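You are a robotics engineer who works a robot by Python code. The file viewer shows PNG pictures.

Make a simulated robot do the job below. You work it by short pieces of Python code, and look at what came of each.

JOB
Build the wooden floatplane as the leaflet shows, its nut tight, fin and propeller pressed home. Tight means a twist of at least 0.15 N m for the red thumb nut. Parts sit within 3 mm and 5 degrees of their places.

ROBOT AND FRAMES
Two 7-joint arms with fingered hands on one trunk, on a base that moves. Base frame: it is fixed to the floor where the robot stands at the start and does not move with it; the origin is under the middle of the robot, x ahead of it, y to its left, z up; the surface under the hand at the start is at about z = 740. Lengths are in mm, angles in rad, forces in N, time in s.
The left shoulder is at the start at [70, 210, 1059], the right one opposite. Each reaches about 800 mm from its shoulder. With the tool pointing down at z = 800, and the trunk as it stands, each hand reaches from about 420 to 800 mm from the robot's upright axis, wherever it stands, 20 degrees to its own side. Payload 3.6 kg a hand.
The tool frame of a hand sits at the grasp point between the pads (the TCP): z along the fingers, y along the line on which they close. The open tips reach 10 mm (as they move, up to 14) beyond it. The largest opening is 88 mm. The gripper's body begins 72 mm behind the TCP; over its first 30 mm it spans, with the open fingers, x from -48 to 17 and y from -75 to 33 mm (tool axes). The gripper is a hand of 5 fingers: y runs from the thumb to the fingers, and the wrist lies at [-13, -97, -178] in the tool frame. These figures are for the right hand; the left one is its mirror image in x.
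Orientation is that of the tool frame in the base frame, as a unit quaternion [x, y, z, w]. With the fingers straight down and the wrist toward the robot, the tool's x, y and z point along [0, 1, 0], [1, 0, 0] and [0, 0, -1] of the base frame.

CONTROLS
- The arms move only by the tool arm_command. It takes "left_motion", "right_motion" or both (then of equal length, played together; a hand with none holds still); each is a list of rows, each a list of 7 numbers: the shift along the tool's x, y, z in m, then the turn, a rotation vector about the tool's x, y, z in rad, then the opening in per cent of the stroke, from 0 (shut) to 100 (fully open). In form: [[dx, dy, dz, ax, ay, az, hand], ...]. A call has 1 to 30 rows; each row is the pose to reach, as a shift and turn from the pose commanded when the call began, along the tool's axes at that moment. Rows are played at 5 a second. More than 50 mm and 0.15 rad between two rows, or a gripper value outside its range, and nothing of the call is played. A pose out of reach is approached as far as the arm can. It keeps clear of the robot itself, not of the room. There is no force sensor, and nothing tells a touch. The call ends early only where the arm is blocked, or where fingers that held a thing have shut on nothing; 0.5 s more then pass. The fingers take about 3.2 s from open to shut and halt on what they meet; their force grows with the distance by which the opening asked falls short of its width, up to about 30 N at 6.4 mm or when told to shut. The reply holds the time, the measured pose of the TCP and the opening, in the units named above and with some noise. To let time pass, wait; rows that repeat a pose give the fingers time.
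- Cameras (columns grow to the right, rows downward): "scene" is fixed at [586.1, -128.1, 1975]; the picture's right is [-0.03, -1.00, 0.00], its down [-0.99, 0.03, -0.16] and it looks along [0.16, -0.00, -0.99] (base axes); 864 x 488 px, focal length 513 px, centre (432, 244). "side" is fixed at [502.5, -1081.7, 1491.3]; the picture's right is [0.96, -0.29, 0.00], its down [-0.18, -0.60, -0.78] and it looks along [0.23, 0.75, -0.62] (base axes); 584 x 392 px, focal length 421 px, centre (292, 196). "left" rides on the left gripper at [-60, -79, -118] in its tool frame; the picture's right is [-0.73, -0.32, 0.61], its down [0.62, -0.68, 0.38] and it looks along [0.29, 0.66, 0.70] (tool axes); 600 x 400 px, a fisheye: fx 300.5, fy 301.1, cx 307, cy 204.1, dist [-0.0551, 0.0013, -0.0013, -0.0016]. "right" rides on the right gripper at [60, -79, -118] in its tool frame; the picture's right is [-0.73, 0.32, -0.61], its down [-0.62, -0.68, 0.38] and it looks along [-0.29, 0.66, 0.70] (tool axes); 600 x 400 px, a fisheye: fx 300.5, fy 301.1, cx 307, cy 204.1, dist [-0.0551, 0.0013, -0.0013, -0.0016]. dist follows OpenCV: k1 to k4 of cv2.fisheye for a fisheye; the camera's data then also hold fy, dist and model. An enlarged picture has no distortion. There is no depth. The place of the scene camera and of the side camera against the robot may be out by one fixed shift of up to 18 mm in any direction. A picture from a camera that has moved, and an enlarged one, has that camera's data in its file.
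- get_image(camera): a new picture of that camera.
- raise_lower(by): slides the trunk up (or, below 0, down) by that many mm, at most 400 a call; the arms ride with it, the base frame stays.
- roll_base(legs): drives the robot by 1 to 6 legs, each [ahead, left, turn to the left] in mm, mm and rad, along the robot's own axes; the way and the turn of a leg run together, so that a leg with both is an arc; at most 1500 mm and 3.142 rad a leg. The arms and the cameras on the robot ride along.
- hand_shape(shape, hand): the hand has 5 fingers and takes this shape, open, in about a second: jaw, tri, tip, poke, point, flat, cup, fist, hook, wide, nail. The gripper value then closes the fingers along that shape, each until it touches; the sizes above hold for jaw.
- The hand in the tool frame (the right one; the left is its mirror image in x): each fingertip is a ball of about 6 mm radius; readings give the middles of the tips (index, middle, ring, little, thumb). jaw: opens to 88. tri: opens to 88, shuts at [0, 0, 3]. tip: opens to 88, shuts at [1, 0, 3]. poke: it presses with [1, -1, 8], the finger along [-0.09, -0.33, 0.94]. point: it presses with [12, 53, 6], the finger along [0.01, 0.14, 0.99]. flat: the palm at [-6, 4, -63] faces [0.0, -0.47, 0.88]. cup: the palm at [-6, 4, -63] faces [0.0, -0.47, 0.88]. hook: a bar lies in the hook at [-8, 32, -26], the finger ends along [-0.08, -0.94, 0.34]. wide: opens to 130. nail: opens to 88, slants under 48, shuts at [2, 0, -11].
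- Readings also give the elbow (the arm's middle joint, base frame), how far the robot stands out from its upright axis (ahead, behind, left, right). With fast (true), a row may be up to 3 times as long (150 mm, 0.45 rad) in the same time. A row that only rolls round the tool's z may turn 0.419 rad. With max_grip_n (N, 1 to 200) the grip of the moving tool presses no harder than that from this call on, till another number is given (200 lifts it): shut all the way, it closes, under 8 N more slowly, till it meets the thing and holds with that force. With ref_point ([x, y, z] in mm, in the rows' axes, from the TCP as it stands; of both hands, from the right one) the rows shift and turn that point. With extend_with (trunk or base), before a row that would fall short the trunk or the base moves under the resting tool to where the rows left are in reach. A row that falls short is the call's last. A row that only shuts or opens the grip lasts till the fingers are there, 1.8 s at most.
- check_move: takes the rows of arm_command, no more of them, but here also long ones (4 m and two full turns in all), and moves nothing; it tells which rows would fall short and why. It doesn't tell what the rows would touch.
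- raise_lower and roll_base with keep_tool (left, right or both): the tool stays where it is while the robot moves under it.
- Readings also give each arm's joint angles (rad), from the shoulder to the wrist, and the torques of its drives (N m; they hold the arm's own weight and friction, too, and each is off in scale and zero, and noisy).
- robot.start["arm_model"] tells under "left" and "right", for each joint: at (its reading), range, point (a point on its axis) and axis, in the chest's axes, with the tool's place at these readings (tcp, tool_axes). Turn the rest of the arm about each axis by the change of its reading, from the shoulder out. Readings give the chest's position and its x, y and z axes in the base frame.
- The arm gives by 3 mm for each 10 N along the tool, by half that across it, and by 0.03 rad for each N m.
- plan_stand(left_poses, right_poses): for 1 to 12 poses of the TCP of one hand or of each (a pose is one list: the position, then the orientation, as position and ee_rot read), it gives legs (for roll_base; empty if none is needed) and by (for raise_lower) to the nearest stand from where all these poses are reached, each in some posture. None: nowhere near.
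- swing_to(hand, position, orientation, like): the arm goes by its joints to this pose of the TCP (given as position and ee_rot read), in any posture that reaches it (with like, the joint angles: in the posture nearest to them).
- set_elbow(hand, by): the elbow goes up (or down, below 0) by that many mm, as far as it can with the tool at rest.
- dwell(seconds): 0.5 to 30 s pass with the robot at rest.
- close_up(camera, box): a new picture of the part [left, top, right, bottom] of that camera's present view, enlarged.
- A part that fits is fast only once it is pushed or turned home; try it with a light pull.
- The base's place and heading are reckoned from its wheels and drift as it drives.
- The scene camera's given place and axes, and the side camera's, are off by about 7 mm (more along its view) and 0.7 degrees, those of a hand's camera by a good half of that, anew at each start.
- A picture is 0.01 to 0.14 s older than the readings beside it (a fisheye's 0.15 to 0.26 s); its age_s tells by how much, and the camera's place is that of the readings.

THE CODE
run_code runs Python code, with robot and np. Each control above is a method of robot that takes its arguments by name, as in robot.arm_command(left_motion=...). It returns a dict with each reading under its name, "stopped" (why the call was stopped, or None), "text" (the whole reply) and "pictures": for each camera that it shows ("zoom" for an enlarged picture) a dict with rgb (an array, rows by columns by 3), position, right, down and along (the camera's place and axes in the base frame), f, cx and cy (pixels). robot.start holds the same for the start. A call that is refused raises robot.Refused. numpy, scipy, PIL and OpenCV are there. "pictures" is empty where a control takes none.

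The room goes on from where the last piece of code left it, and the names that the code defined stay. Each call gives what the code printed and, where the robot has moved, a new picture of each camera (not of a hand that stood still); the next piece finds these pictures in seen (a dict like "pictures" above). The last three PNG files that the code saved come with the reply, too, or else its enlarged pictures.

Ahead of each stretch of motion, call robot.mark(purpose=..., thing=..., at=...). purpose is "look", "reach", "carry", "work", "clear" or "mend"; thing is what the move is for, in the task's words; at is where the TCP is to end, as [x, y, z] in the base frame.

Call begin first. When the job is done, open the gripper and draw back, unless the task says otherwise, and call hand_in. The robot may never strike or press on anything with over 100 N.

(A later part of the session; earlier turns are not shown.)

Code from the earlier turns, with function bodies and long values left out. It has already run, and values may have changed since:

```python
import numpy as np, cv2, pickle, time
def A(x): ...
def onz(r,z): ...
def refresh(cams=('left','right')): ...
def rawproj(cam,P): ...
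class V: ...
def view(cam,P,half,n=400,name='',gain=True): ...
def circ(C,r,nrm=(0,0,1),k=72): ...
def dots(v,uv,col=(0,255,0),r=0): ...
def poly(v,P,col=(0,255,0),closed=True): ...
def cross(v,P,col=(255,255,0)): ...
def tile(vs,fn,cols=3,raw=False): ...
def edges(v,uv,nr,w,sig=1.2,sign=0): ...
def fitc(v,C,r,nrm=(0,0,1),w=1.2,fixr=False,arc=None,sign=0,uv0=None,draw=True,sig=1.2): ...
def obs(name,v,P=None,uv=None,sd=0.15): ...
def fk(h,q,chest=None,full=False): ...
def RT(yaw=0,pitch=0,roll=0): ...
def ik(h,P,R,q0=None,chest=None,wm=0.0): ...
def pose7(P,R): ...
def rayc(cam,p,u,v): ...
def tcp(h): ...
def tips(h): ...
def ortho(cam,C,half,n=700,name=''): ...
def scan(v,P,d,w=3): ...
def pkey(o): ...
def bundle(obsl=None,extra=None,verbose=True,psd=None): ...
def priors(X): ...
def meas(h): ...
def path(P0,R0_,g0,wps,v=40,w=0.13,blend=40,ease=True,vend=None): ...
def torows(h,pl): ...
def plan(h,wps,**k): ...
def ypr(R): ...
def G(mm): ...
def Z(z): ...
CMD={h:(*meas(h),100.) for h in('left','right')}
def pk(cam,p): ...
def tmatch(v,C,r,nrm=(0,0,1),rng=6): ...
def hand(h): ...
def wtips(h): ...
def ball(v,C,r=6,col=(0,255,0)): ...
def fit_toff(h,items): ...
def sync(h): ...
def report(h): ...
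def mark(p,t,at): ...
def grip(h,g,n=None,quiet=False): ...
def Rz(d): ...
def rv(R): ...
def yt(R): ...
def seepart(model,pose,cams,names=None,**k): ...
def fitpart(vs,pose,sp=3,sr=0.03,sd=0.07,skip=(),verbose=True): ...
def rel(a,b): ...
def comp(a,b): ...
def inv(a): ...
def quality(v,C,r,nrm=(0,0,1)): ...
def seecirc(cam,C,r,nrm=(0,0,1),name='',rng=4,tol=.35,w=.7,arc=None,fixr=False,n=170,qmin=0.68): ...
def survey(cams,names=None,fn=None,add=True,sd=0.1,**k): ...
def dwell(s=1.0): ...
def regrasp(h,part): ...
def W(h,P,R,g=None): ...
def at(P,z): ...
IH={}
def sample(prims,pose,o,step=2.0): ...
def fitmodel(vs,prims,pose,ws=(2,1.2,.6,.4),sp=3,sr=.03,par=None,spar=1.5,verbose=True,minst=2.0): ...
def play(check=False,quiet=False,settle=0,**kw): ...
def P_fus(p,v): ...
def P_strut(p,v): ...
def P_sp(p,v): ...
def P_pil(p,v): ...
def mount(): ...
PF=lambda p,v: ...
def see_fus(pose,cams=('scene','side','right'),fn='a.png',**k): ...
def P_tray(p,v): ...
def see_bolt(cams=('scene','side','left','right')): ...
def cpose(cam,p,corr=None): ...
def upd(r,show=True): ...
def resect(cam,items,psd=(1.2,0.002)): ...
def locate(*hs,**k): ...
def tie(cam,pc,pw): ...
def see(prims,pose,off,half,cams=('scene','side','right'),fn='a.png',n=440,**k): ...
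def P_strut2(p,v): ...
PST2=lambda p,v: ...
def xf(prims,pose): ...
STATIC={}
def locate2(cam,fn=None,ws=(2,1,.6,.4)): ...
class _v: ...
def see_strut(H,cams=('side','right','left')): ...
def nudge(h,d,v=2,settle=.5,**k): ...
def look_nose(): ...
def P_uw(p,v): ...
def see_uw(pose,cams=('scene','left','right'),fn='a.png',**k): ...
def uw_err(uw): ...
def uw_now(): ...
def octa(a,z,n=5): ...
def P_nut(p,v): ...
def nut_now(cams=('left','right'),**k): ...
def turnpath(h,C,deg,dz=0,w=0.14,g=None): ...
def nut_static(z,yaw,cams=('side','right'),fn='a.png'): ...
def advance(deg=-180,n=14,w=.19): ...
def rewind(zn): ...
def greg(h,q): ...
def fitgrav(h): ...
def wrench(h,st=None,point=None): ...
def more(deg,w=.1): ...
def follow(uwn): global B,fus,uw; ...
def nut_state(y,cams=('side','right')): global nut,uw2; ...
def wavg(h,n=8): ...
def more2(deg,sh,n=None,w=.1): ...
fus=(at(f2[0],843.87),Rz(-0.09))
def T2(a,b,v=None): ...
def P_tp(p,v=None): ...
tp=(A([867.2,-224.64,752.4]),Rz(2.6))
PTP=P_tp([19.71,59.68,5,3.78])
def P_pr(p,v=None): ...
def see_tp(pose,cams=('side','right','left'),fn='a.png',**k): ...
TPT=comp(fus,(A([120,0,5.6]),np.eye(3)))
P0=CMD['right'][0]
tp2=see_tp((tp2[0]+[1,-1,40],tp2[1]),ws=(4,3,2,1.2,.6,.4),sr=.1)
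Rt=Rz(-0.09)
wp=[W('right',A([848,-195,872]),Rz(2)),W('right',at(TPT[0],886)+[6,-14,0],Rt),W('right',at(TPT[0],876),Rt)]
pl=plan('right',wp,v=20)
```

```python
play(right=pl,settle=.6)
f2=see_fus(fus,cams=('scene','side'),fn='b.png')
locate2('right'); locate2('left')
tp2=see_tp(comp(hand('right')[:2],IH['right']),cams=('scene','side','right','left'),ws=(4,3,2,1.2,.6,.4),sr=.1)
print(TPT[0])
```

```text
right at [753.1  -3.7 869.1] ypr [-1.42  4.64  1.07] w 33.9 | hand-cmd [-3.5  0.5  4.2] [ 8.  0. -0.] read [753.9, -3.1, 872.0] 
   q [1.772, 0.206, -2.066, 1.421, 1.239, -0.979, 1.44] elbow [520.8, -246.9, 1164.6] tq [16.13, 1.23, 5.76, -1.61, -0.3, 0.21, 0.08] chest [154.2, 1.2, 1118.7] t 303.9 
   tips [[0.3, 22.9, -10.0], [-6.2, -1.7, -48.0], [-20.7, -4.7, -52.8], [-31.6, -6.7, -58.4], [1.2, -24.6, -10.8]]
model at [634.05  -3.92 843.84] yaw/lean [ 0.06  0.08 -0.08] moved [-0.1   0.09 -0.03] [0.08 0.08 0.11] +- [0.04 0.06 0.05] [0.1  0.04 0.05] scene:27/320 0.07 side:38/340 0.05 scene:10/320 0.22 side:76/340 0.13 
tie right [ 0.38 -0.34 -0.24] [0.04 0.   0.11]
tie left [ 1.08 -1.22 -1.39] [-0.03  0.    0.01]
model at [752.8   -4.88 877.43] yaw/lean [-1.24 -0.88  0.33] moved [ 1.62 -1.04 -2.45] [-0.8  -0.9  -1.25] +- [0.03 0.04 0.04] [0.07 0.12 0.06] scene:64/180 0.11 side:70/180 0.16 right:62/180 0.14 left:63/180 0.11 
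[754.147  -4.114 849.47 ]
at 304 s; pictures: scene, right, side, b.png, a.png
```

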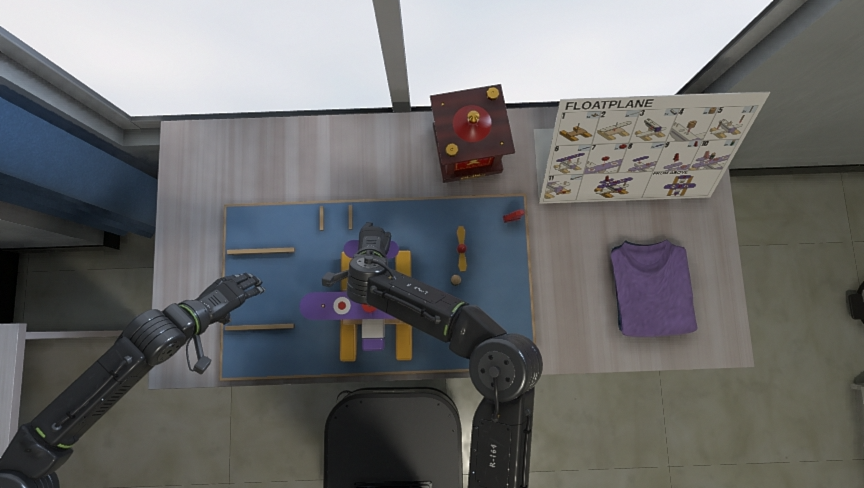

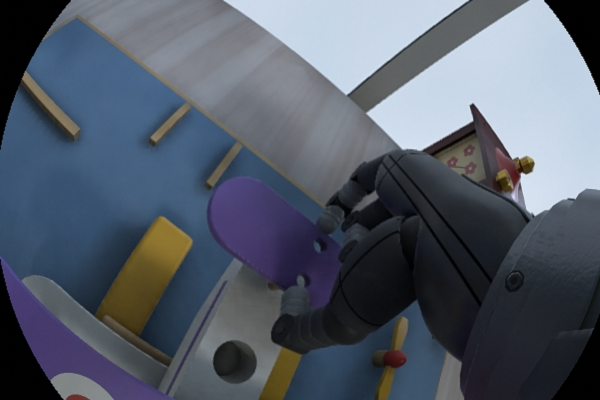

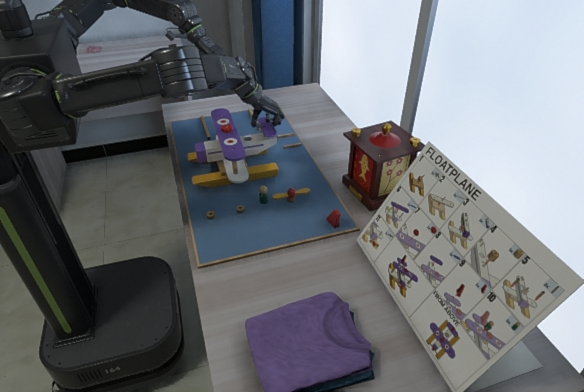

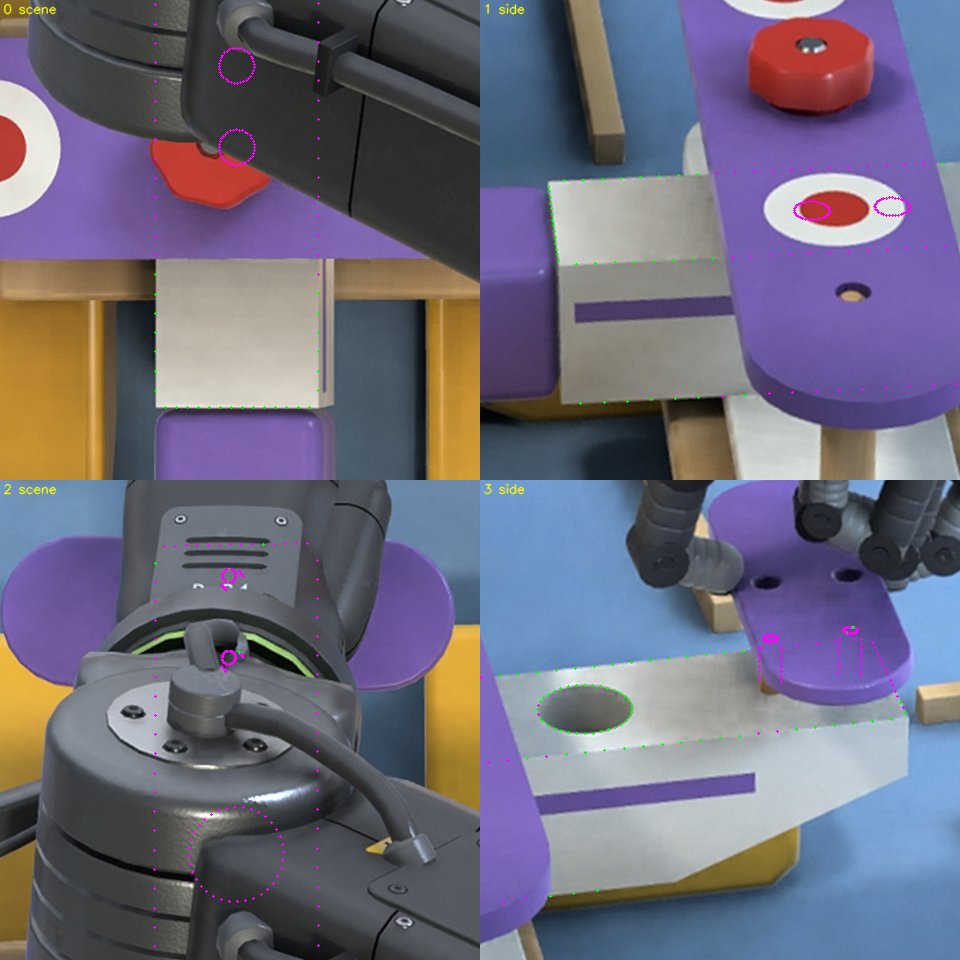

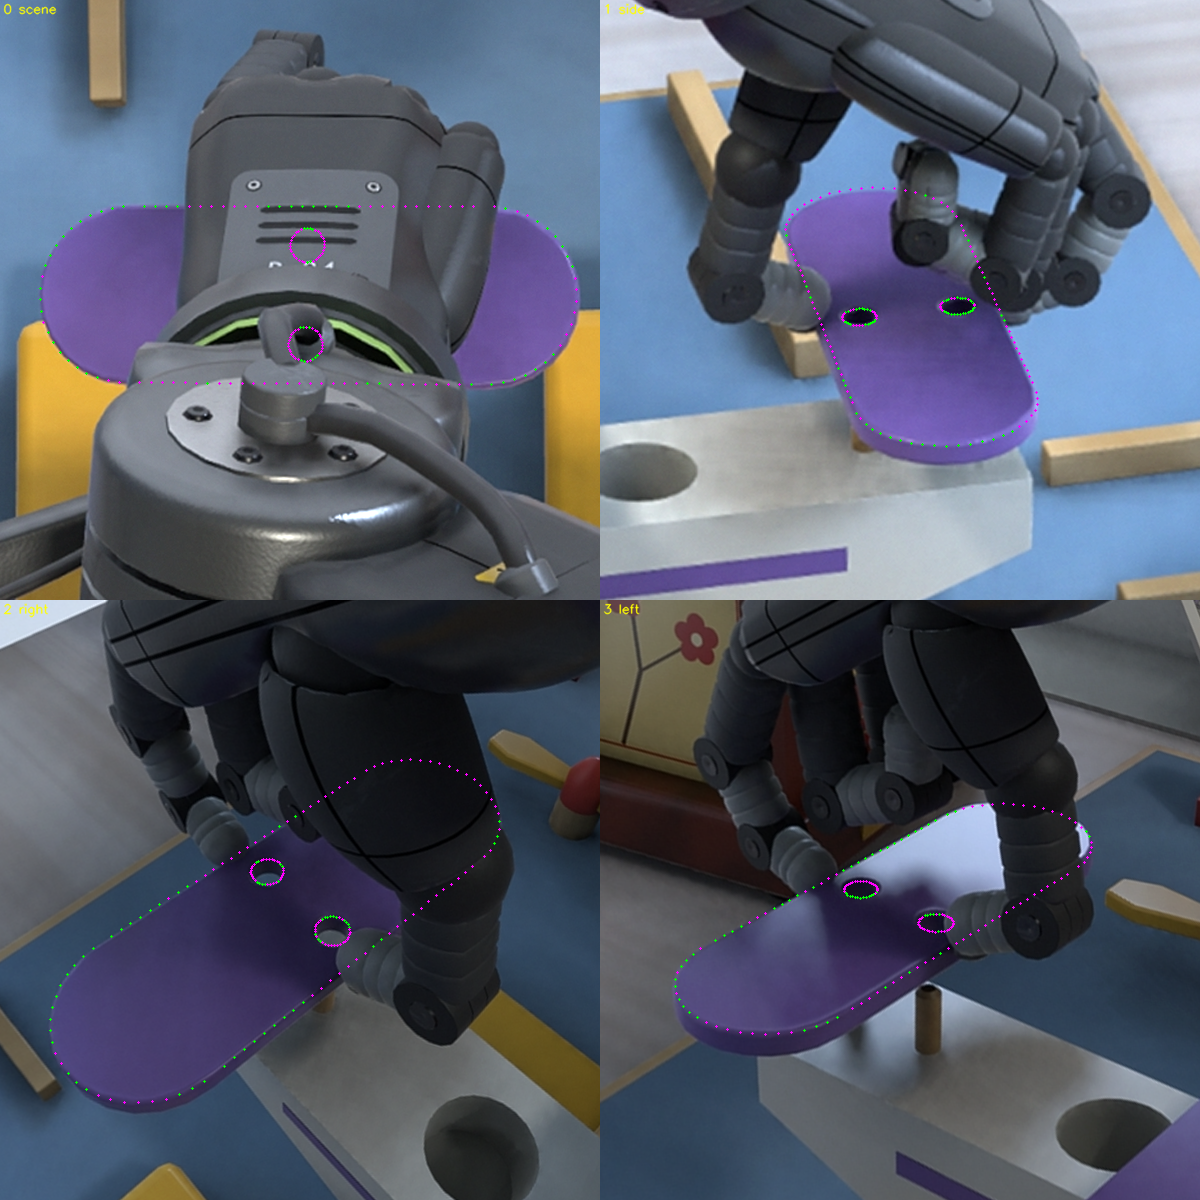

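```python
a=see_tp(tp2,cams=('scene','side'),ws=(2,1.2,.6,.4),sr=.1,fn='a.png')
b=see_tp(tp2,cams=('right','left'),ws=(3,2,1.2,.6,.4),sr=.1,fn='b.png')
locate2('left',fn='c.png'); report('right'); report('left')
```

```text
model at [752.53  -5.46 877.84] yaw/lean [-2.34 -0.87  0.99] moved [-0.28 -0.58  0.4 ] [-0.64  0.   -1.11] +- [0.04 0.06 0.06] [0.09 0.22 0.07] scene:67/180 0.16 side:92/180 0.14 
model at [751.98  -4.02 878.53] yaw/lean [-1.7   1.25  0.87] moved [-0.82  0.86  1.1 ] [-0.54  2.13 -0.46] +- [0.08 0.08 0.09] [0.1  0.14 0.13] right:71/180 0.13 left:82/180 0.13 
tie left [ 0.02 -0.02  0.02] [ 0.  0. -0.]
right at [753.6  -3.8 868.9] ypr [-1.31  4.65  1.11] w 33.9 | hand-cmd [-3.   0.4  3.9] [8. 0. 2.] read [753.9, -3.1, 872.0] 
   q [1.772, 0.206, -2.066, 1.421, 1.239, -0.979, 1.44] elbow [520.8, -246.9, 1164.6] tq [16.13, 1.23, 5.76, -1.61, -0.3, 0.21, 0.08] chest [154.2, 1.2, 1118.7] t 303.9 
   tips [[0.3, 22.9, -10.0], [-6.2, -1.7, -48.0], [-20.7, -4.7, -52.8], [-31.6, -6.7, -58.4], [1.2, -24.6, -10.8]]
left at [636.5 236.5 951. ] ypr [-45.    -0.08  -0.13] w 72.9 | hand-cmd [-3.5  1.5  1. ] [-3.  1.  0.] read [637.8, 238.5, 953.3] 
   q [2.091, 1.206, -2.14, 2.012, 1.733, -0.777, -0.058] elbow [342.3, 487.6, 1169.5] tq [10.03, -3.67, 6.12, 0.73, 0.09, 0.49, -0.08] chest [154.2, 1.2, 1118.7] t 303.9 
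   tips [[-5.4, 43.8, 3.6], [9.3, 42.5, 2.6], [23.0, 43.2, 0.7], [36.6, 40.0, -11.2], [0.0, -44.1, 2.0]]
at 304 s; pictures: a.png, b.png, c.png
```

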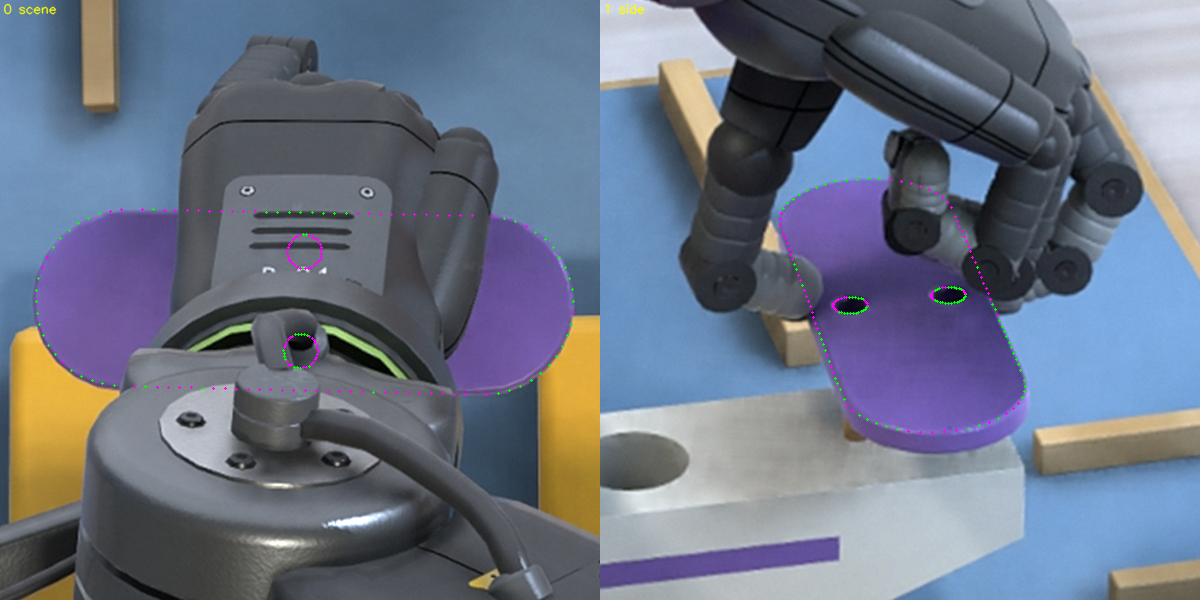

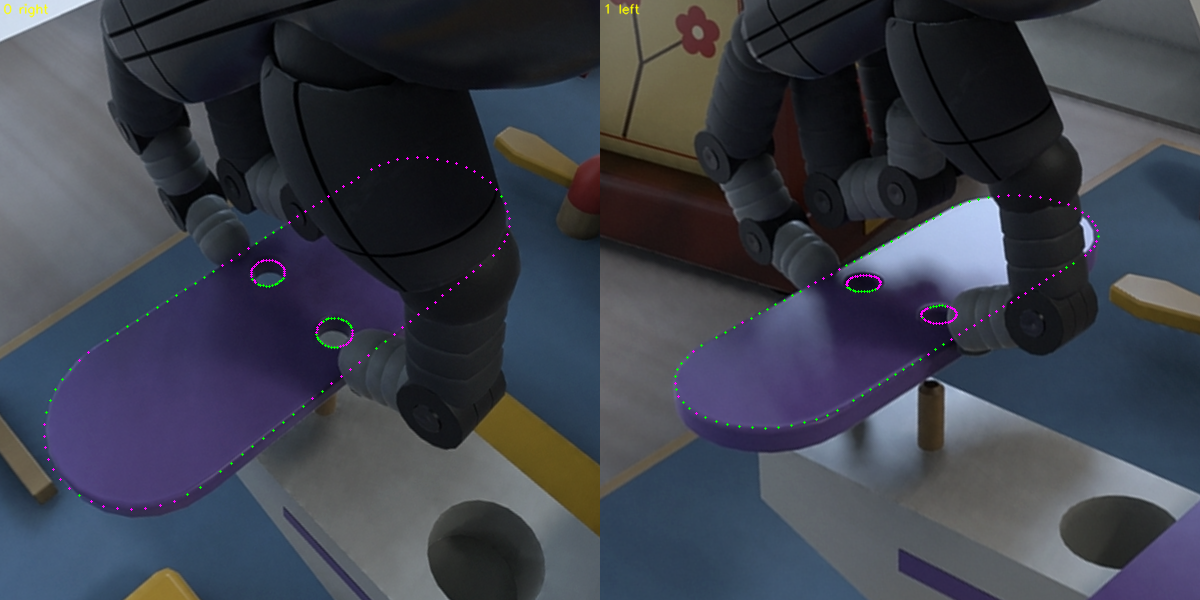

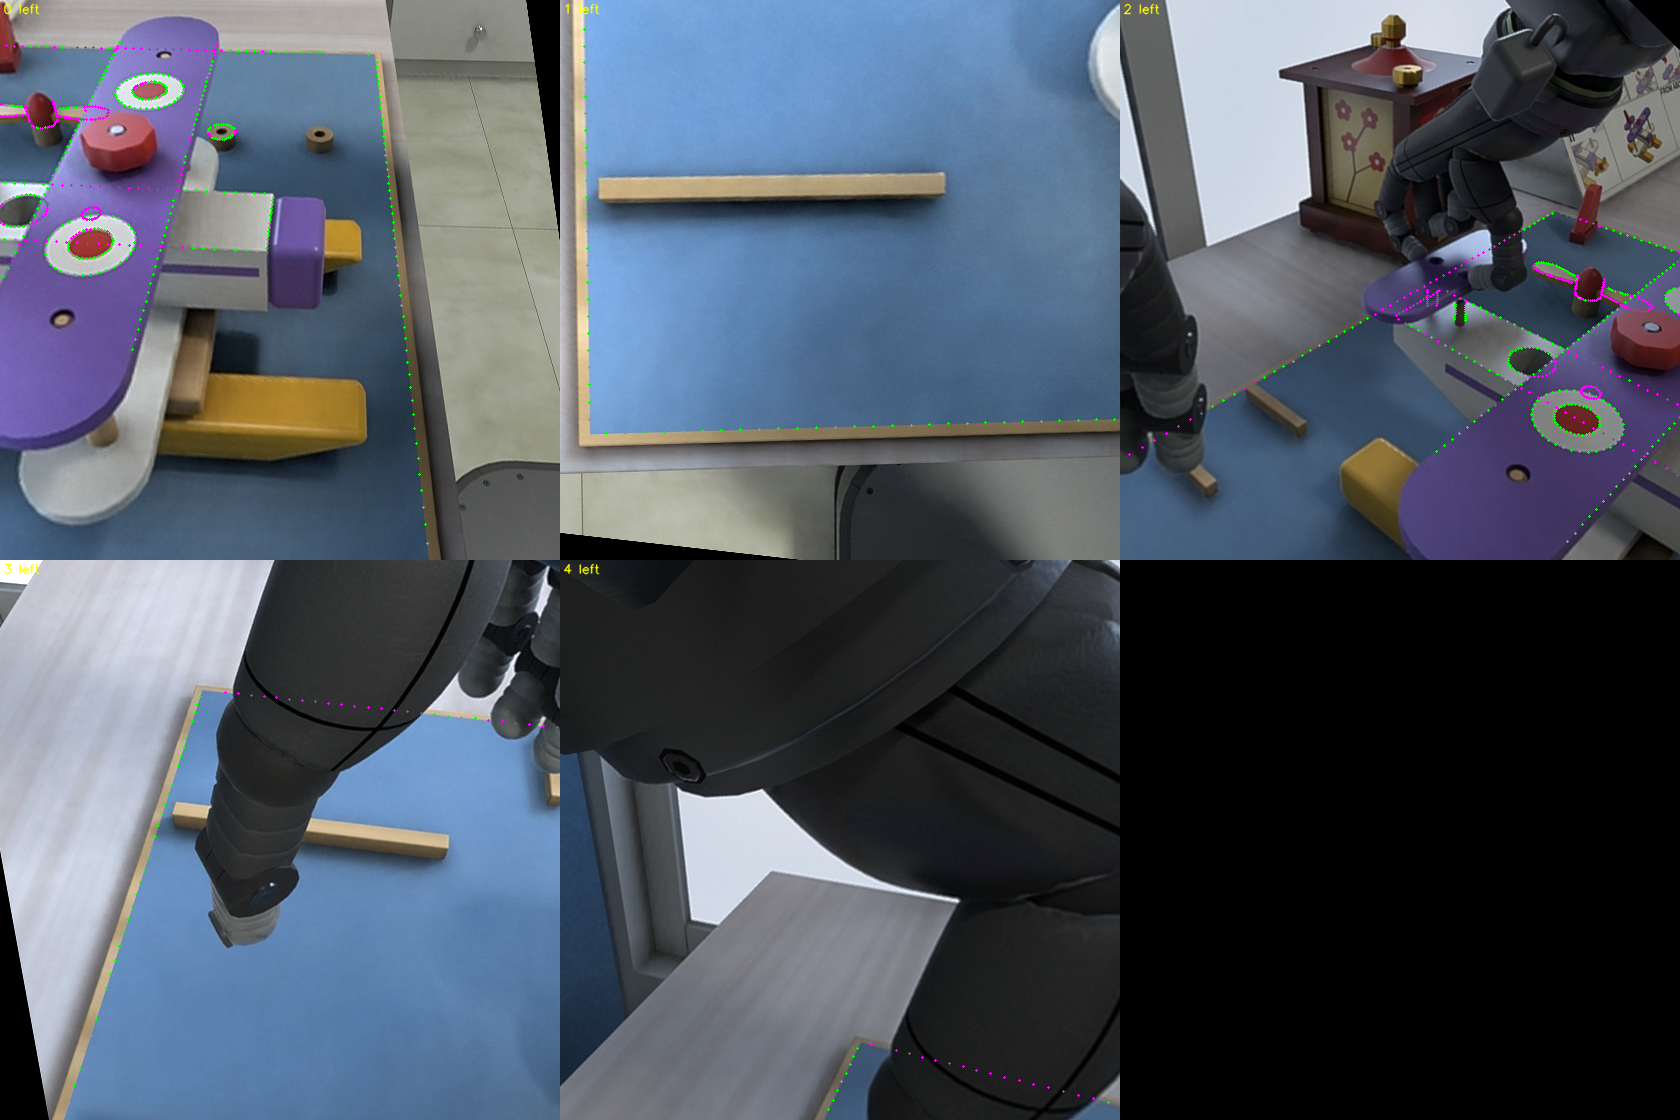

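```python
def steer(h,part,dP,dR=np.eye(3),v=4,settle=1.0,**k):
    """move the held part by dP and turn it by dR about its own origin"""
    P,R,g=CMD[h]; off=hand(h)[0]-part[0]
    Pn=P+A(dP)+(dR@off-off)
    return play(**{h:plan(h,[(Pn,dR@R,None)],v=v)},settle=settle,**k)
steer('right',a,[1.6,.6,-10.6],Rz(2.0))
locate2('right'); locate2('left')
g0=(a[0]+[1.6,.9,-10.6],Rz(2)@a[1])
a=see_tp(g0,cams=('scene','side'),ws=(3,2,1.2,.6,.4),sr=.1,fn='a.png')
b=see_tp(a,cams=('right','left'),ws=(2,1.2,.6,.4),sr=.1,fn='b.png')
```

```text
right at [755.3  -2.6 857.9] ypr [0.59 4.4  0.95] w 33.8 | hand-cmd [-2.8  0.9  3.6] [ 6. -4. -0.] read [755.5, -2.5, 860.3] 
   q [1.709, 0.225, -2.011, 1.408, 1.178, -0.991, 1.395] elbow [524.8, -252.6, 1147.8] tq [16.13, 0.97, 5.9, -1.27, -0.3, 0.22, 0.1] chest [154.2, 1.2, 1118.2] t 306.1 
   tips [[0.3, 22.9, -10.0], [-6.2, -1.7, -48.0], [-20.7, -4.7, -52.8], [-31.6, -6.7, -58.4], [0.0, -25.9, -12.0]]
tie right [-0.45 -0.5  -0.41] [ 0.01 -0.    0.15]
tie left [ 1.19 -1.26 -1.36] [-0.03  0.01  0.01]
model at [754.03  -4.9  866.68] yaw/lean [ 0.64 -0.87  1.84] moved [-0.09 -0.34 -0.55] [-0.9   0.06  0.97] +- [0.04 0.07 0.06] [0.07 0.2  0.07] scene:51/180 0.15 side:92/180 0.12 
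model at [753.85  -4.   866.68] yaw/lean [1.4  0.09 1.98] moved [-0.18  0.9  -0.  ] [-0.14  0.99  0.75] +- [0.07 0.07 0.09] [0.12 0.18 0.09] right:84/180 0.13 left:63/180 0.14
at 306 s; pictures: scene, right, side, a.png, b.png
```

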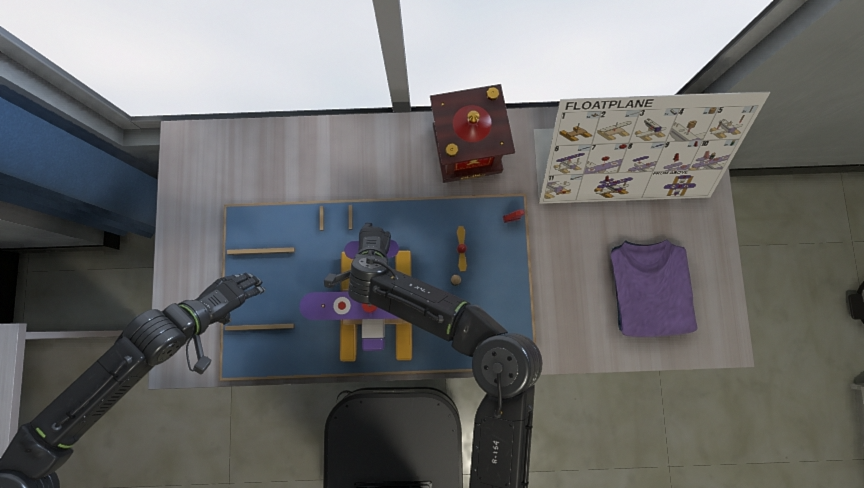

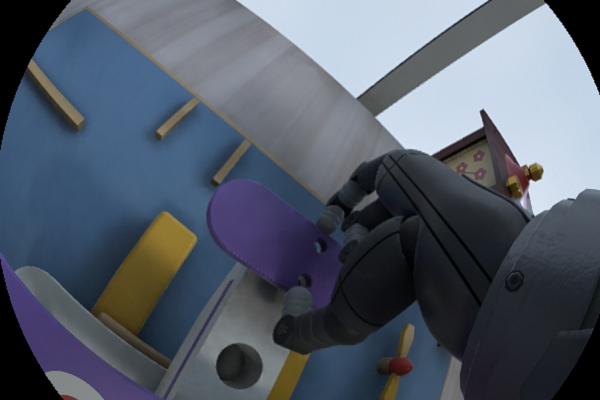

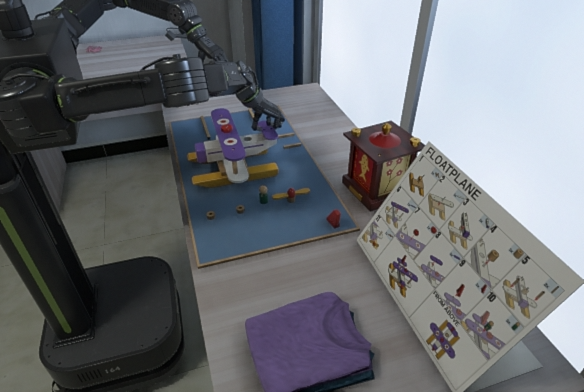

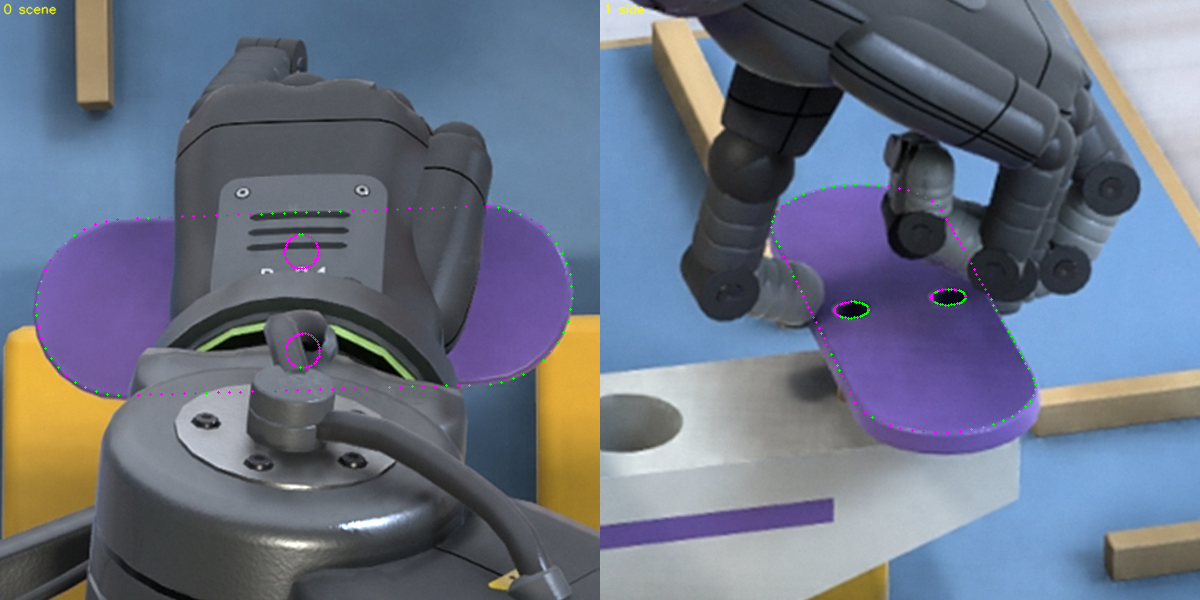

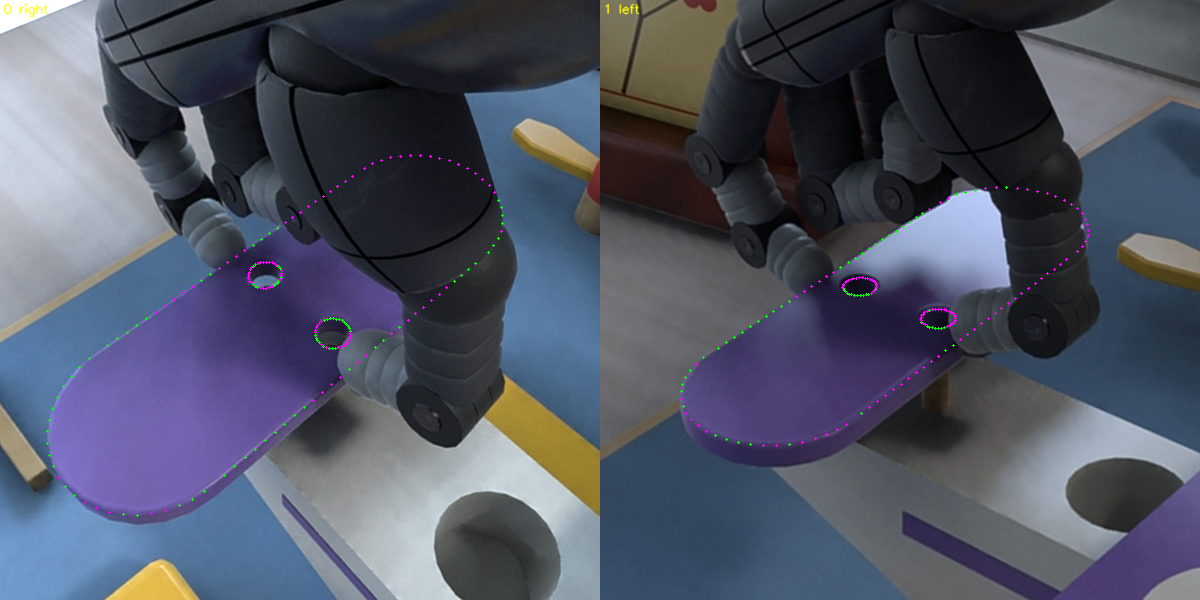

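```python
steer('right',a,[0,.3,-8],Rz(-.5),v=2,settle=0)
print(wrench('right')[0])
locate2('right')
g0=(a[0]+[0,.5,-8],Rz(-.5)@a[1])
a=see_tp(g0,cams=('scene','side'),ws=(3,2,1.2,.6,.4),sr=.1,fn='a.png')
tile([view(c,a[0],35,500) for c in('right','left','side')],'b.png',3)
```

```text
right at [756.1  -2.9 848.6] ypr [0.12 4.48 0.78] w 33.8 | hand-cmd [-2.1  0.3  2.3] [ 3. -2.  1.] read [755.1, -2.7, 851.5] 
   q [1.689, 0.218, -2.014, 1.396, 1.164, -0.988, 1.405] elbow [524.9, -249.9, 1143.1] tq [15.66, 0.85, 5.81, -1.4, -0.37, 0.24, 0.15] chest [152.2, 2.4, 1117.7] t 307.7 
   tips [[0.3, 22.9, -10.0], [-6.2, -1.7, -48.0], [-20.7, -4.7, -52.8], [-31.6, -6.7, -58.4], [0.0, -25.9, -12.0]]
[ 0.933  0.713 -0.89  -0.072  0.001 -0.082]
tie right [-0.72 -0.46  0.02] [ 0.05 -0.01  0.11]
model at [754.41  -4.3  857.17] yaw/lean [ 0.57 -1.43  2.18] moved [ 0.38  0.11 -1.52] [-0.34 -0.56  0.42] +- [0.04 0.08 0.07] [0.06 0.24 0.07] scene:38/180 0.14 side:75/180 0.13
at 308 s; pictures: scene, right, side, a.png, b.png
```

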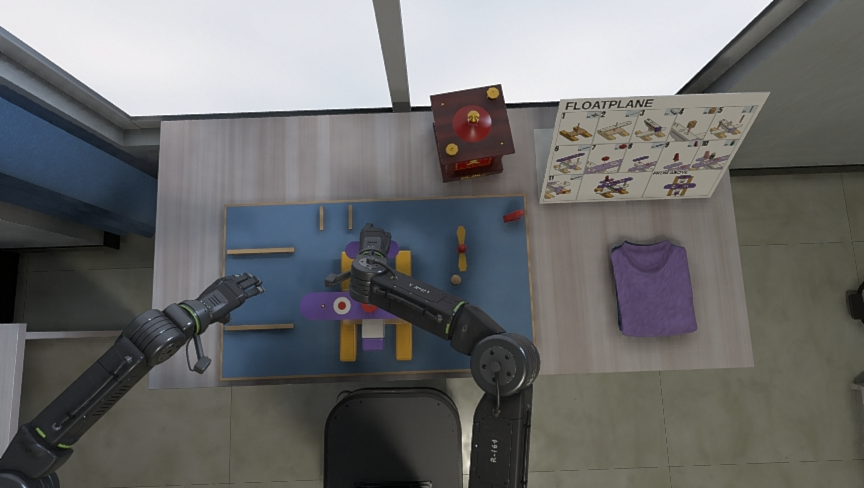

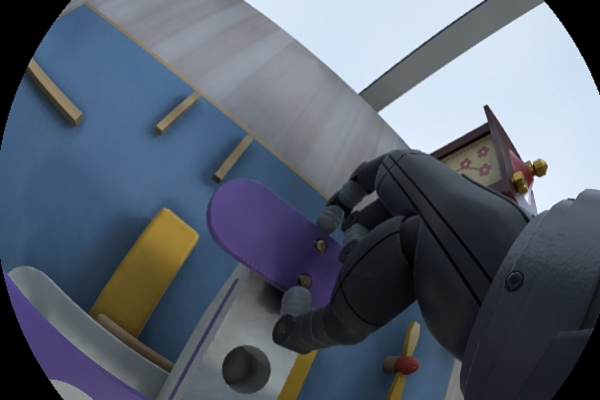

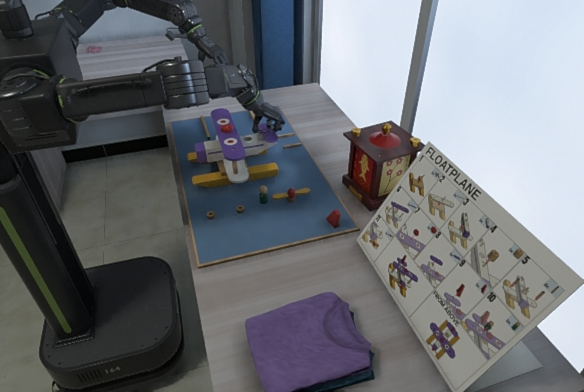

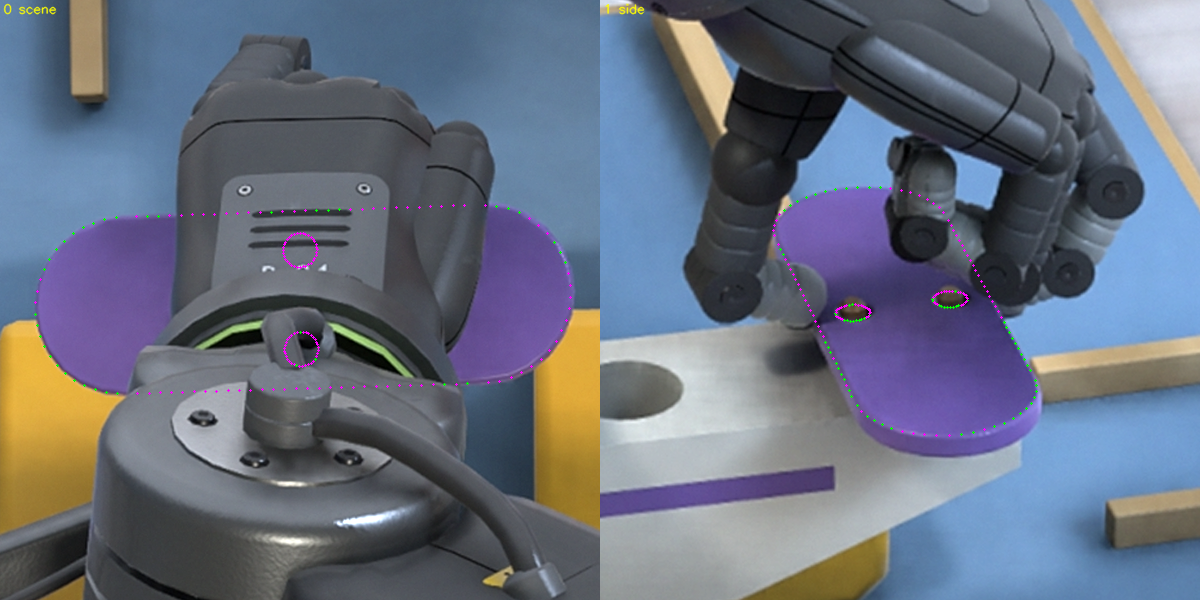

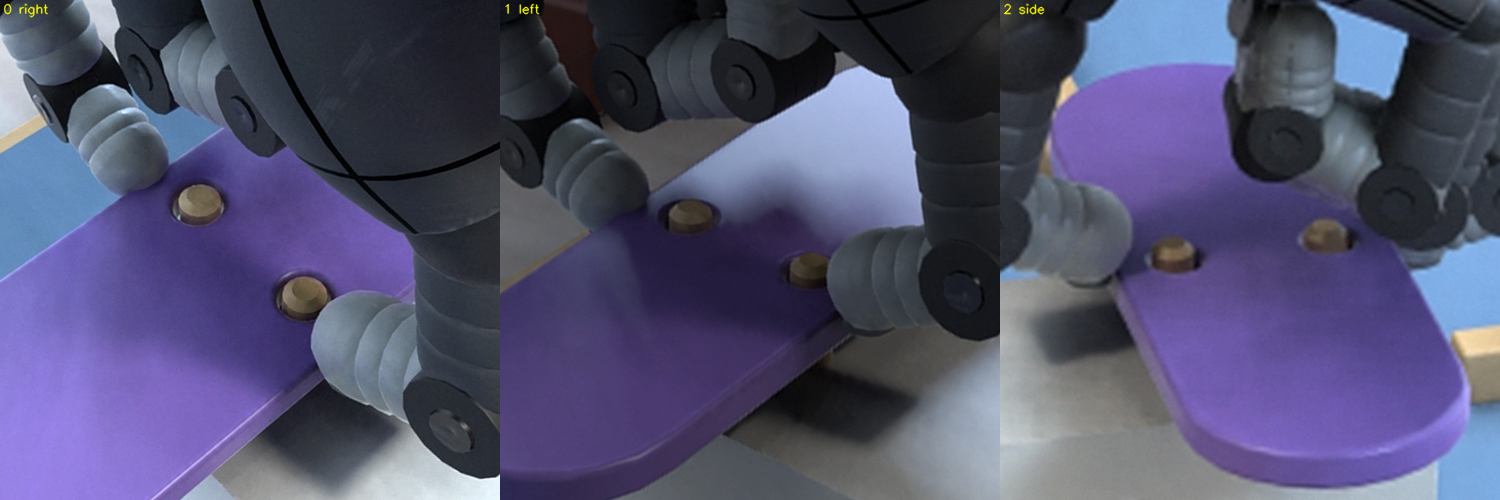

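```python
nudge('right',[0,0,-6.3],v=2.2,settle=0,quiet=True); print(wrench('right')[0])
mark('clear','tailplane',at(TPT[0],880))
grip('right',G(47),200,quiet=True)
a=see_tp((TPT[0],Rz(0)),cams=('scene','side'),ws=(3,2,1.2,.6,.4),sr=.1,fn='a.png')
Fc=A([832,-320,775.])
vs=[view('scene',Fc,40,700),view('side',Fc,40,700)]
tile(vs,'b.png',2)
```

```text
[ 1.018  0.871 -0.879 -0.086 -0.074 -0.067]
model at [753.47  -5.34 850.15] yaw/lean [ 0.09 -0.68  0.24] moved [-0.67 -1.22  0.68] [-0.24 -0.68  0.08] +- [0.04 0.07 0.07] [0.08 0.25 0.07] scene:45/180 0.12 side:79/180 0.15
at 310 s; pictures: scene, right, side, a.png, b.png
```

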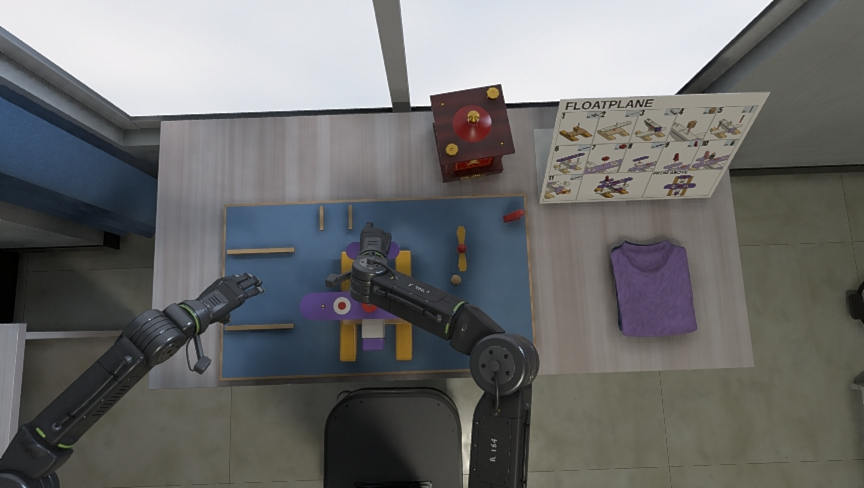

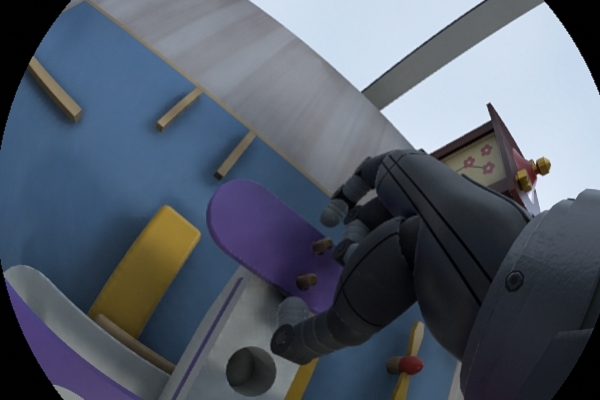

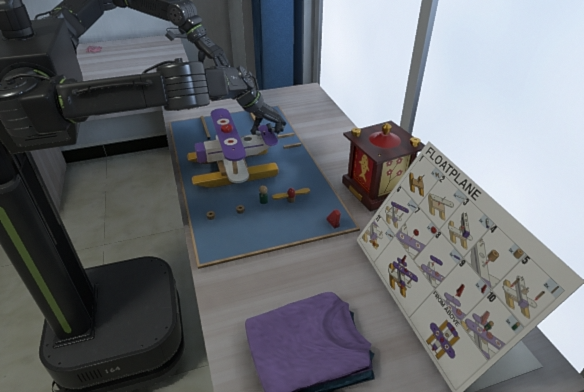

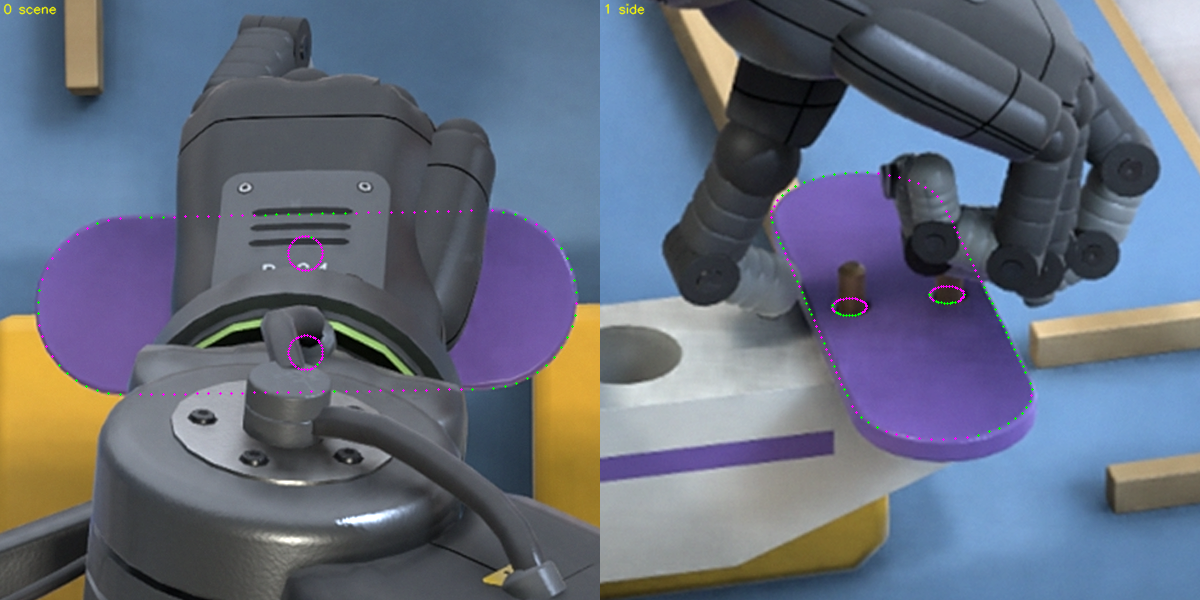

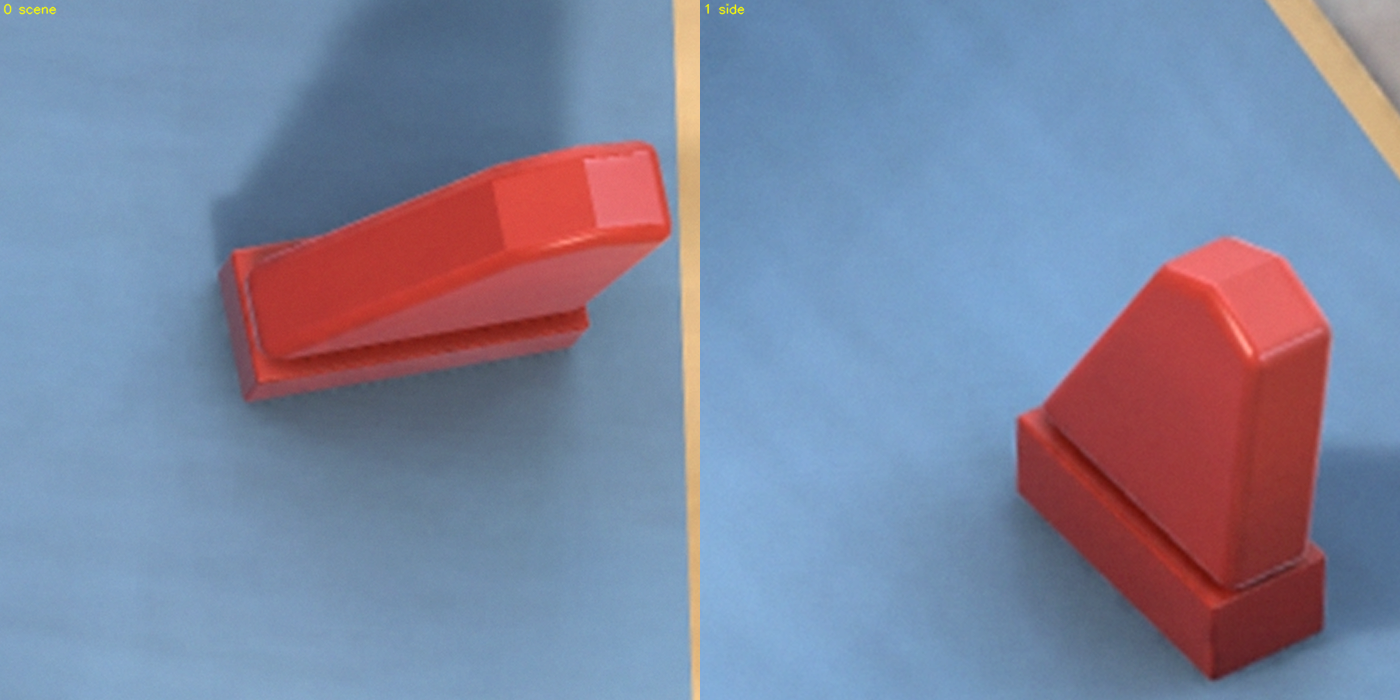

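```python
pts={}
for nm,a_,b_ in [('tNL',(259,378),(318,420)),('tNR',(590,325),(513,607)),('bNL',(245,402),(318,490)),('bNR',(573,348),(513,681)),('c1n',(505,249),(468,267)),('c1f',(493,181),(527,238)),('c2n',(598,228),(513,285)),('c2f',(584,160),(578,257)),('rn',(664,223),(557,357)),('rf',(650,157),(625,330))]:
    r=T2(a_,b_); pts[nm]=r[0]; print(nm,r)
print('tFL',onz(vs[0].ray(234,251),pts['tNL'][2]),'tFR',onz(vs[1].ray(626,556),pts['tNL'][2]))
r=robot.close_up(camera='scene',box=[540,135,740,205])
from PIL import Image
Image.fromarray(r['pictures']['zoom']['rgb']).resize((1600,int(1600*r['pictures']['zoom']['rgb'].shape[0]/r['pictures']['zoom']['rgb'].shape[1])),Image.LANCZOS).save('a.png')
r=robot.close_up(camera='side',box=[415,245,535,365])
Image.fromarray(r['pictures']['zoom']['rgb']).resize((1200,int(1200*r['pictures']['zoom']['rgb'].shape[0]/r['pictures']['zoom']['rgb'].shape[1])),Image.LANCZOS).save('b.png')
```

```text
tNL (array([ 831.663, -311.916,  758.03 ]), array([0.148, 0.148]))
tNR (array([ 839.119, -350.751,  758.572]), array([0.031, 0.031]))
bNL (array([ 831.277, -311.919,  747.155]), array([0.198, 0.198]))
bNR (array([ 838.94 , -350.801,  747.128]), array([0.252, 0.252]))
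c1n (array([ 840.084, -334.501,  796.054]), array([0.201, 0.201]))
c1f (array([ 847.847, -333.081,  796.598]), array([0.284, 0.284]))
c2n (array([ 841.545, -344.261,  800.696]), array([0.101, 0.101]))
c2f (array([ 849.703, -342.784,  800.752]), array([0.292, 0.292]))
rn (array([ 843.286, -352.622,  796.208]), array([0.147, 0.147]))
rf (array([ 851.531, -351.246,  796.032]), array([0.473, 0.473]))
tFL [ 846.73  -308.996  758.03 ] tFR [ 854.684 -347.373  758.03 ]
at 310 s; pictures: a.png, b.png
```

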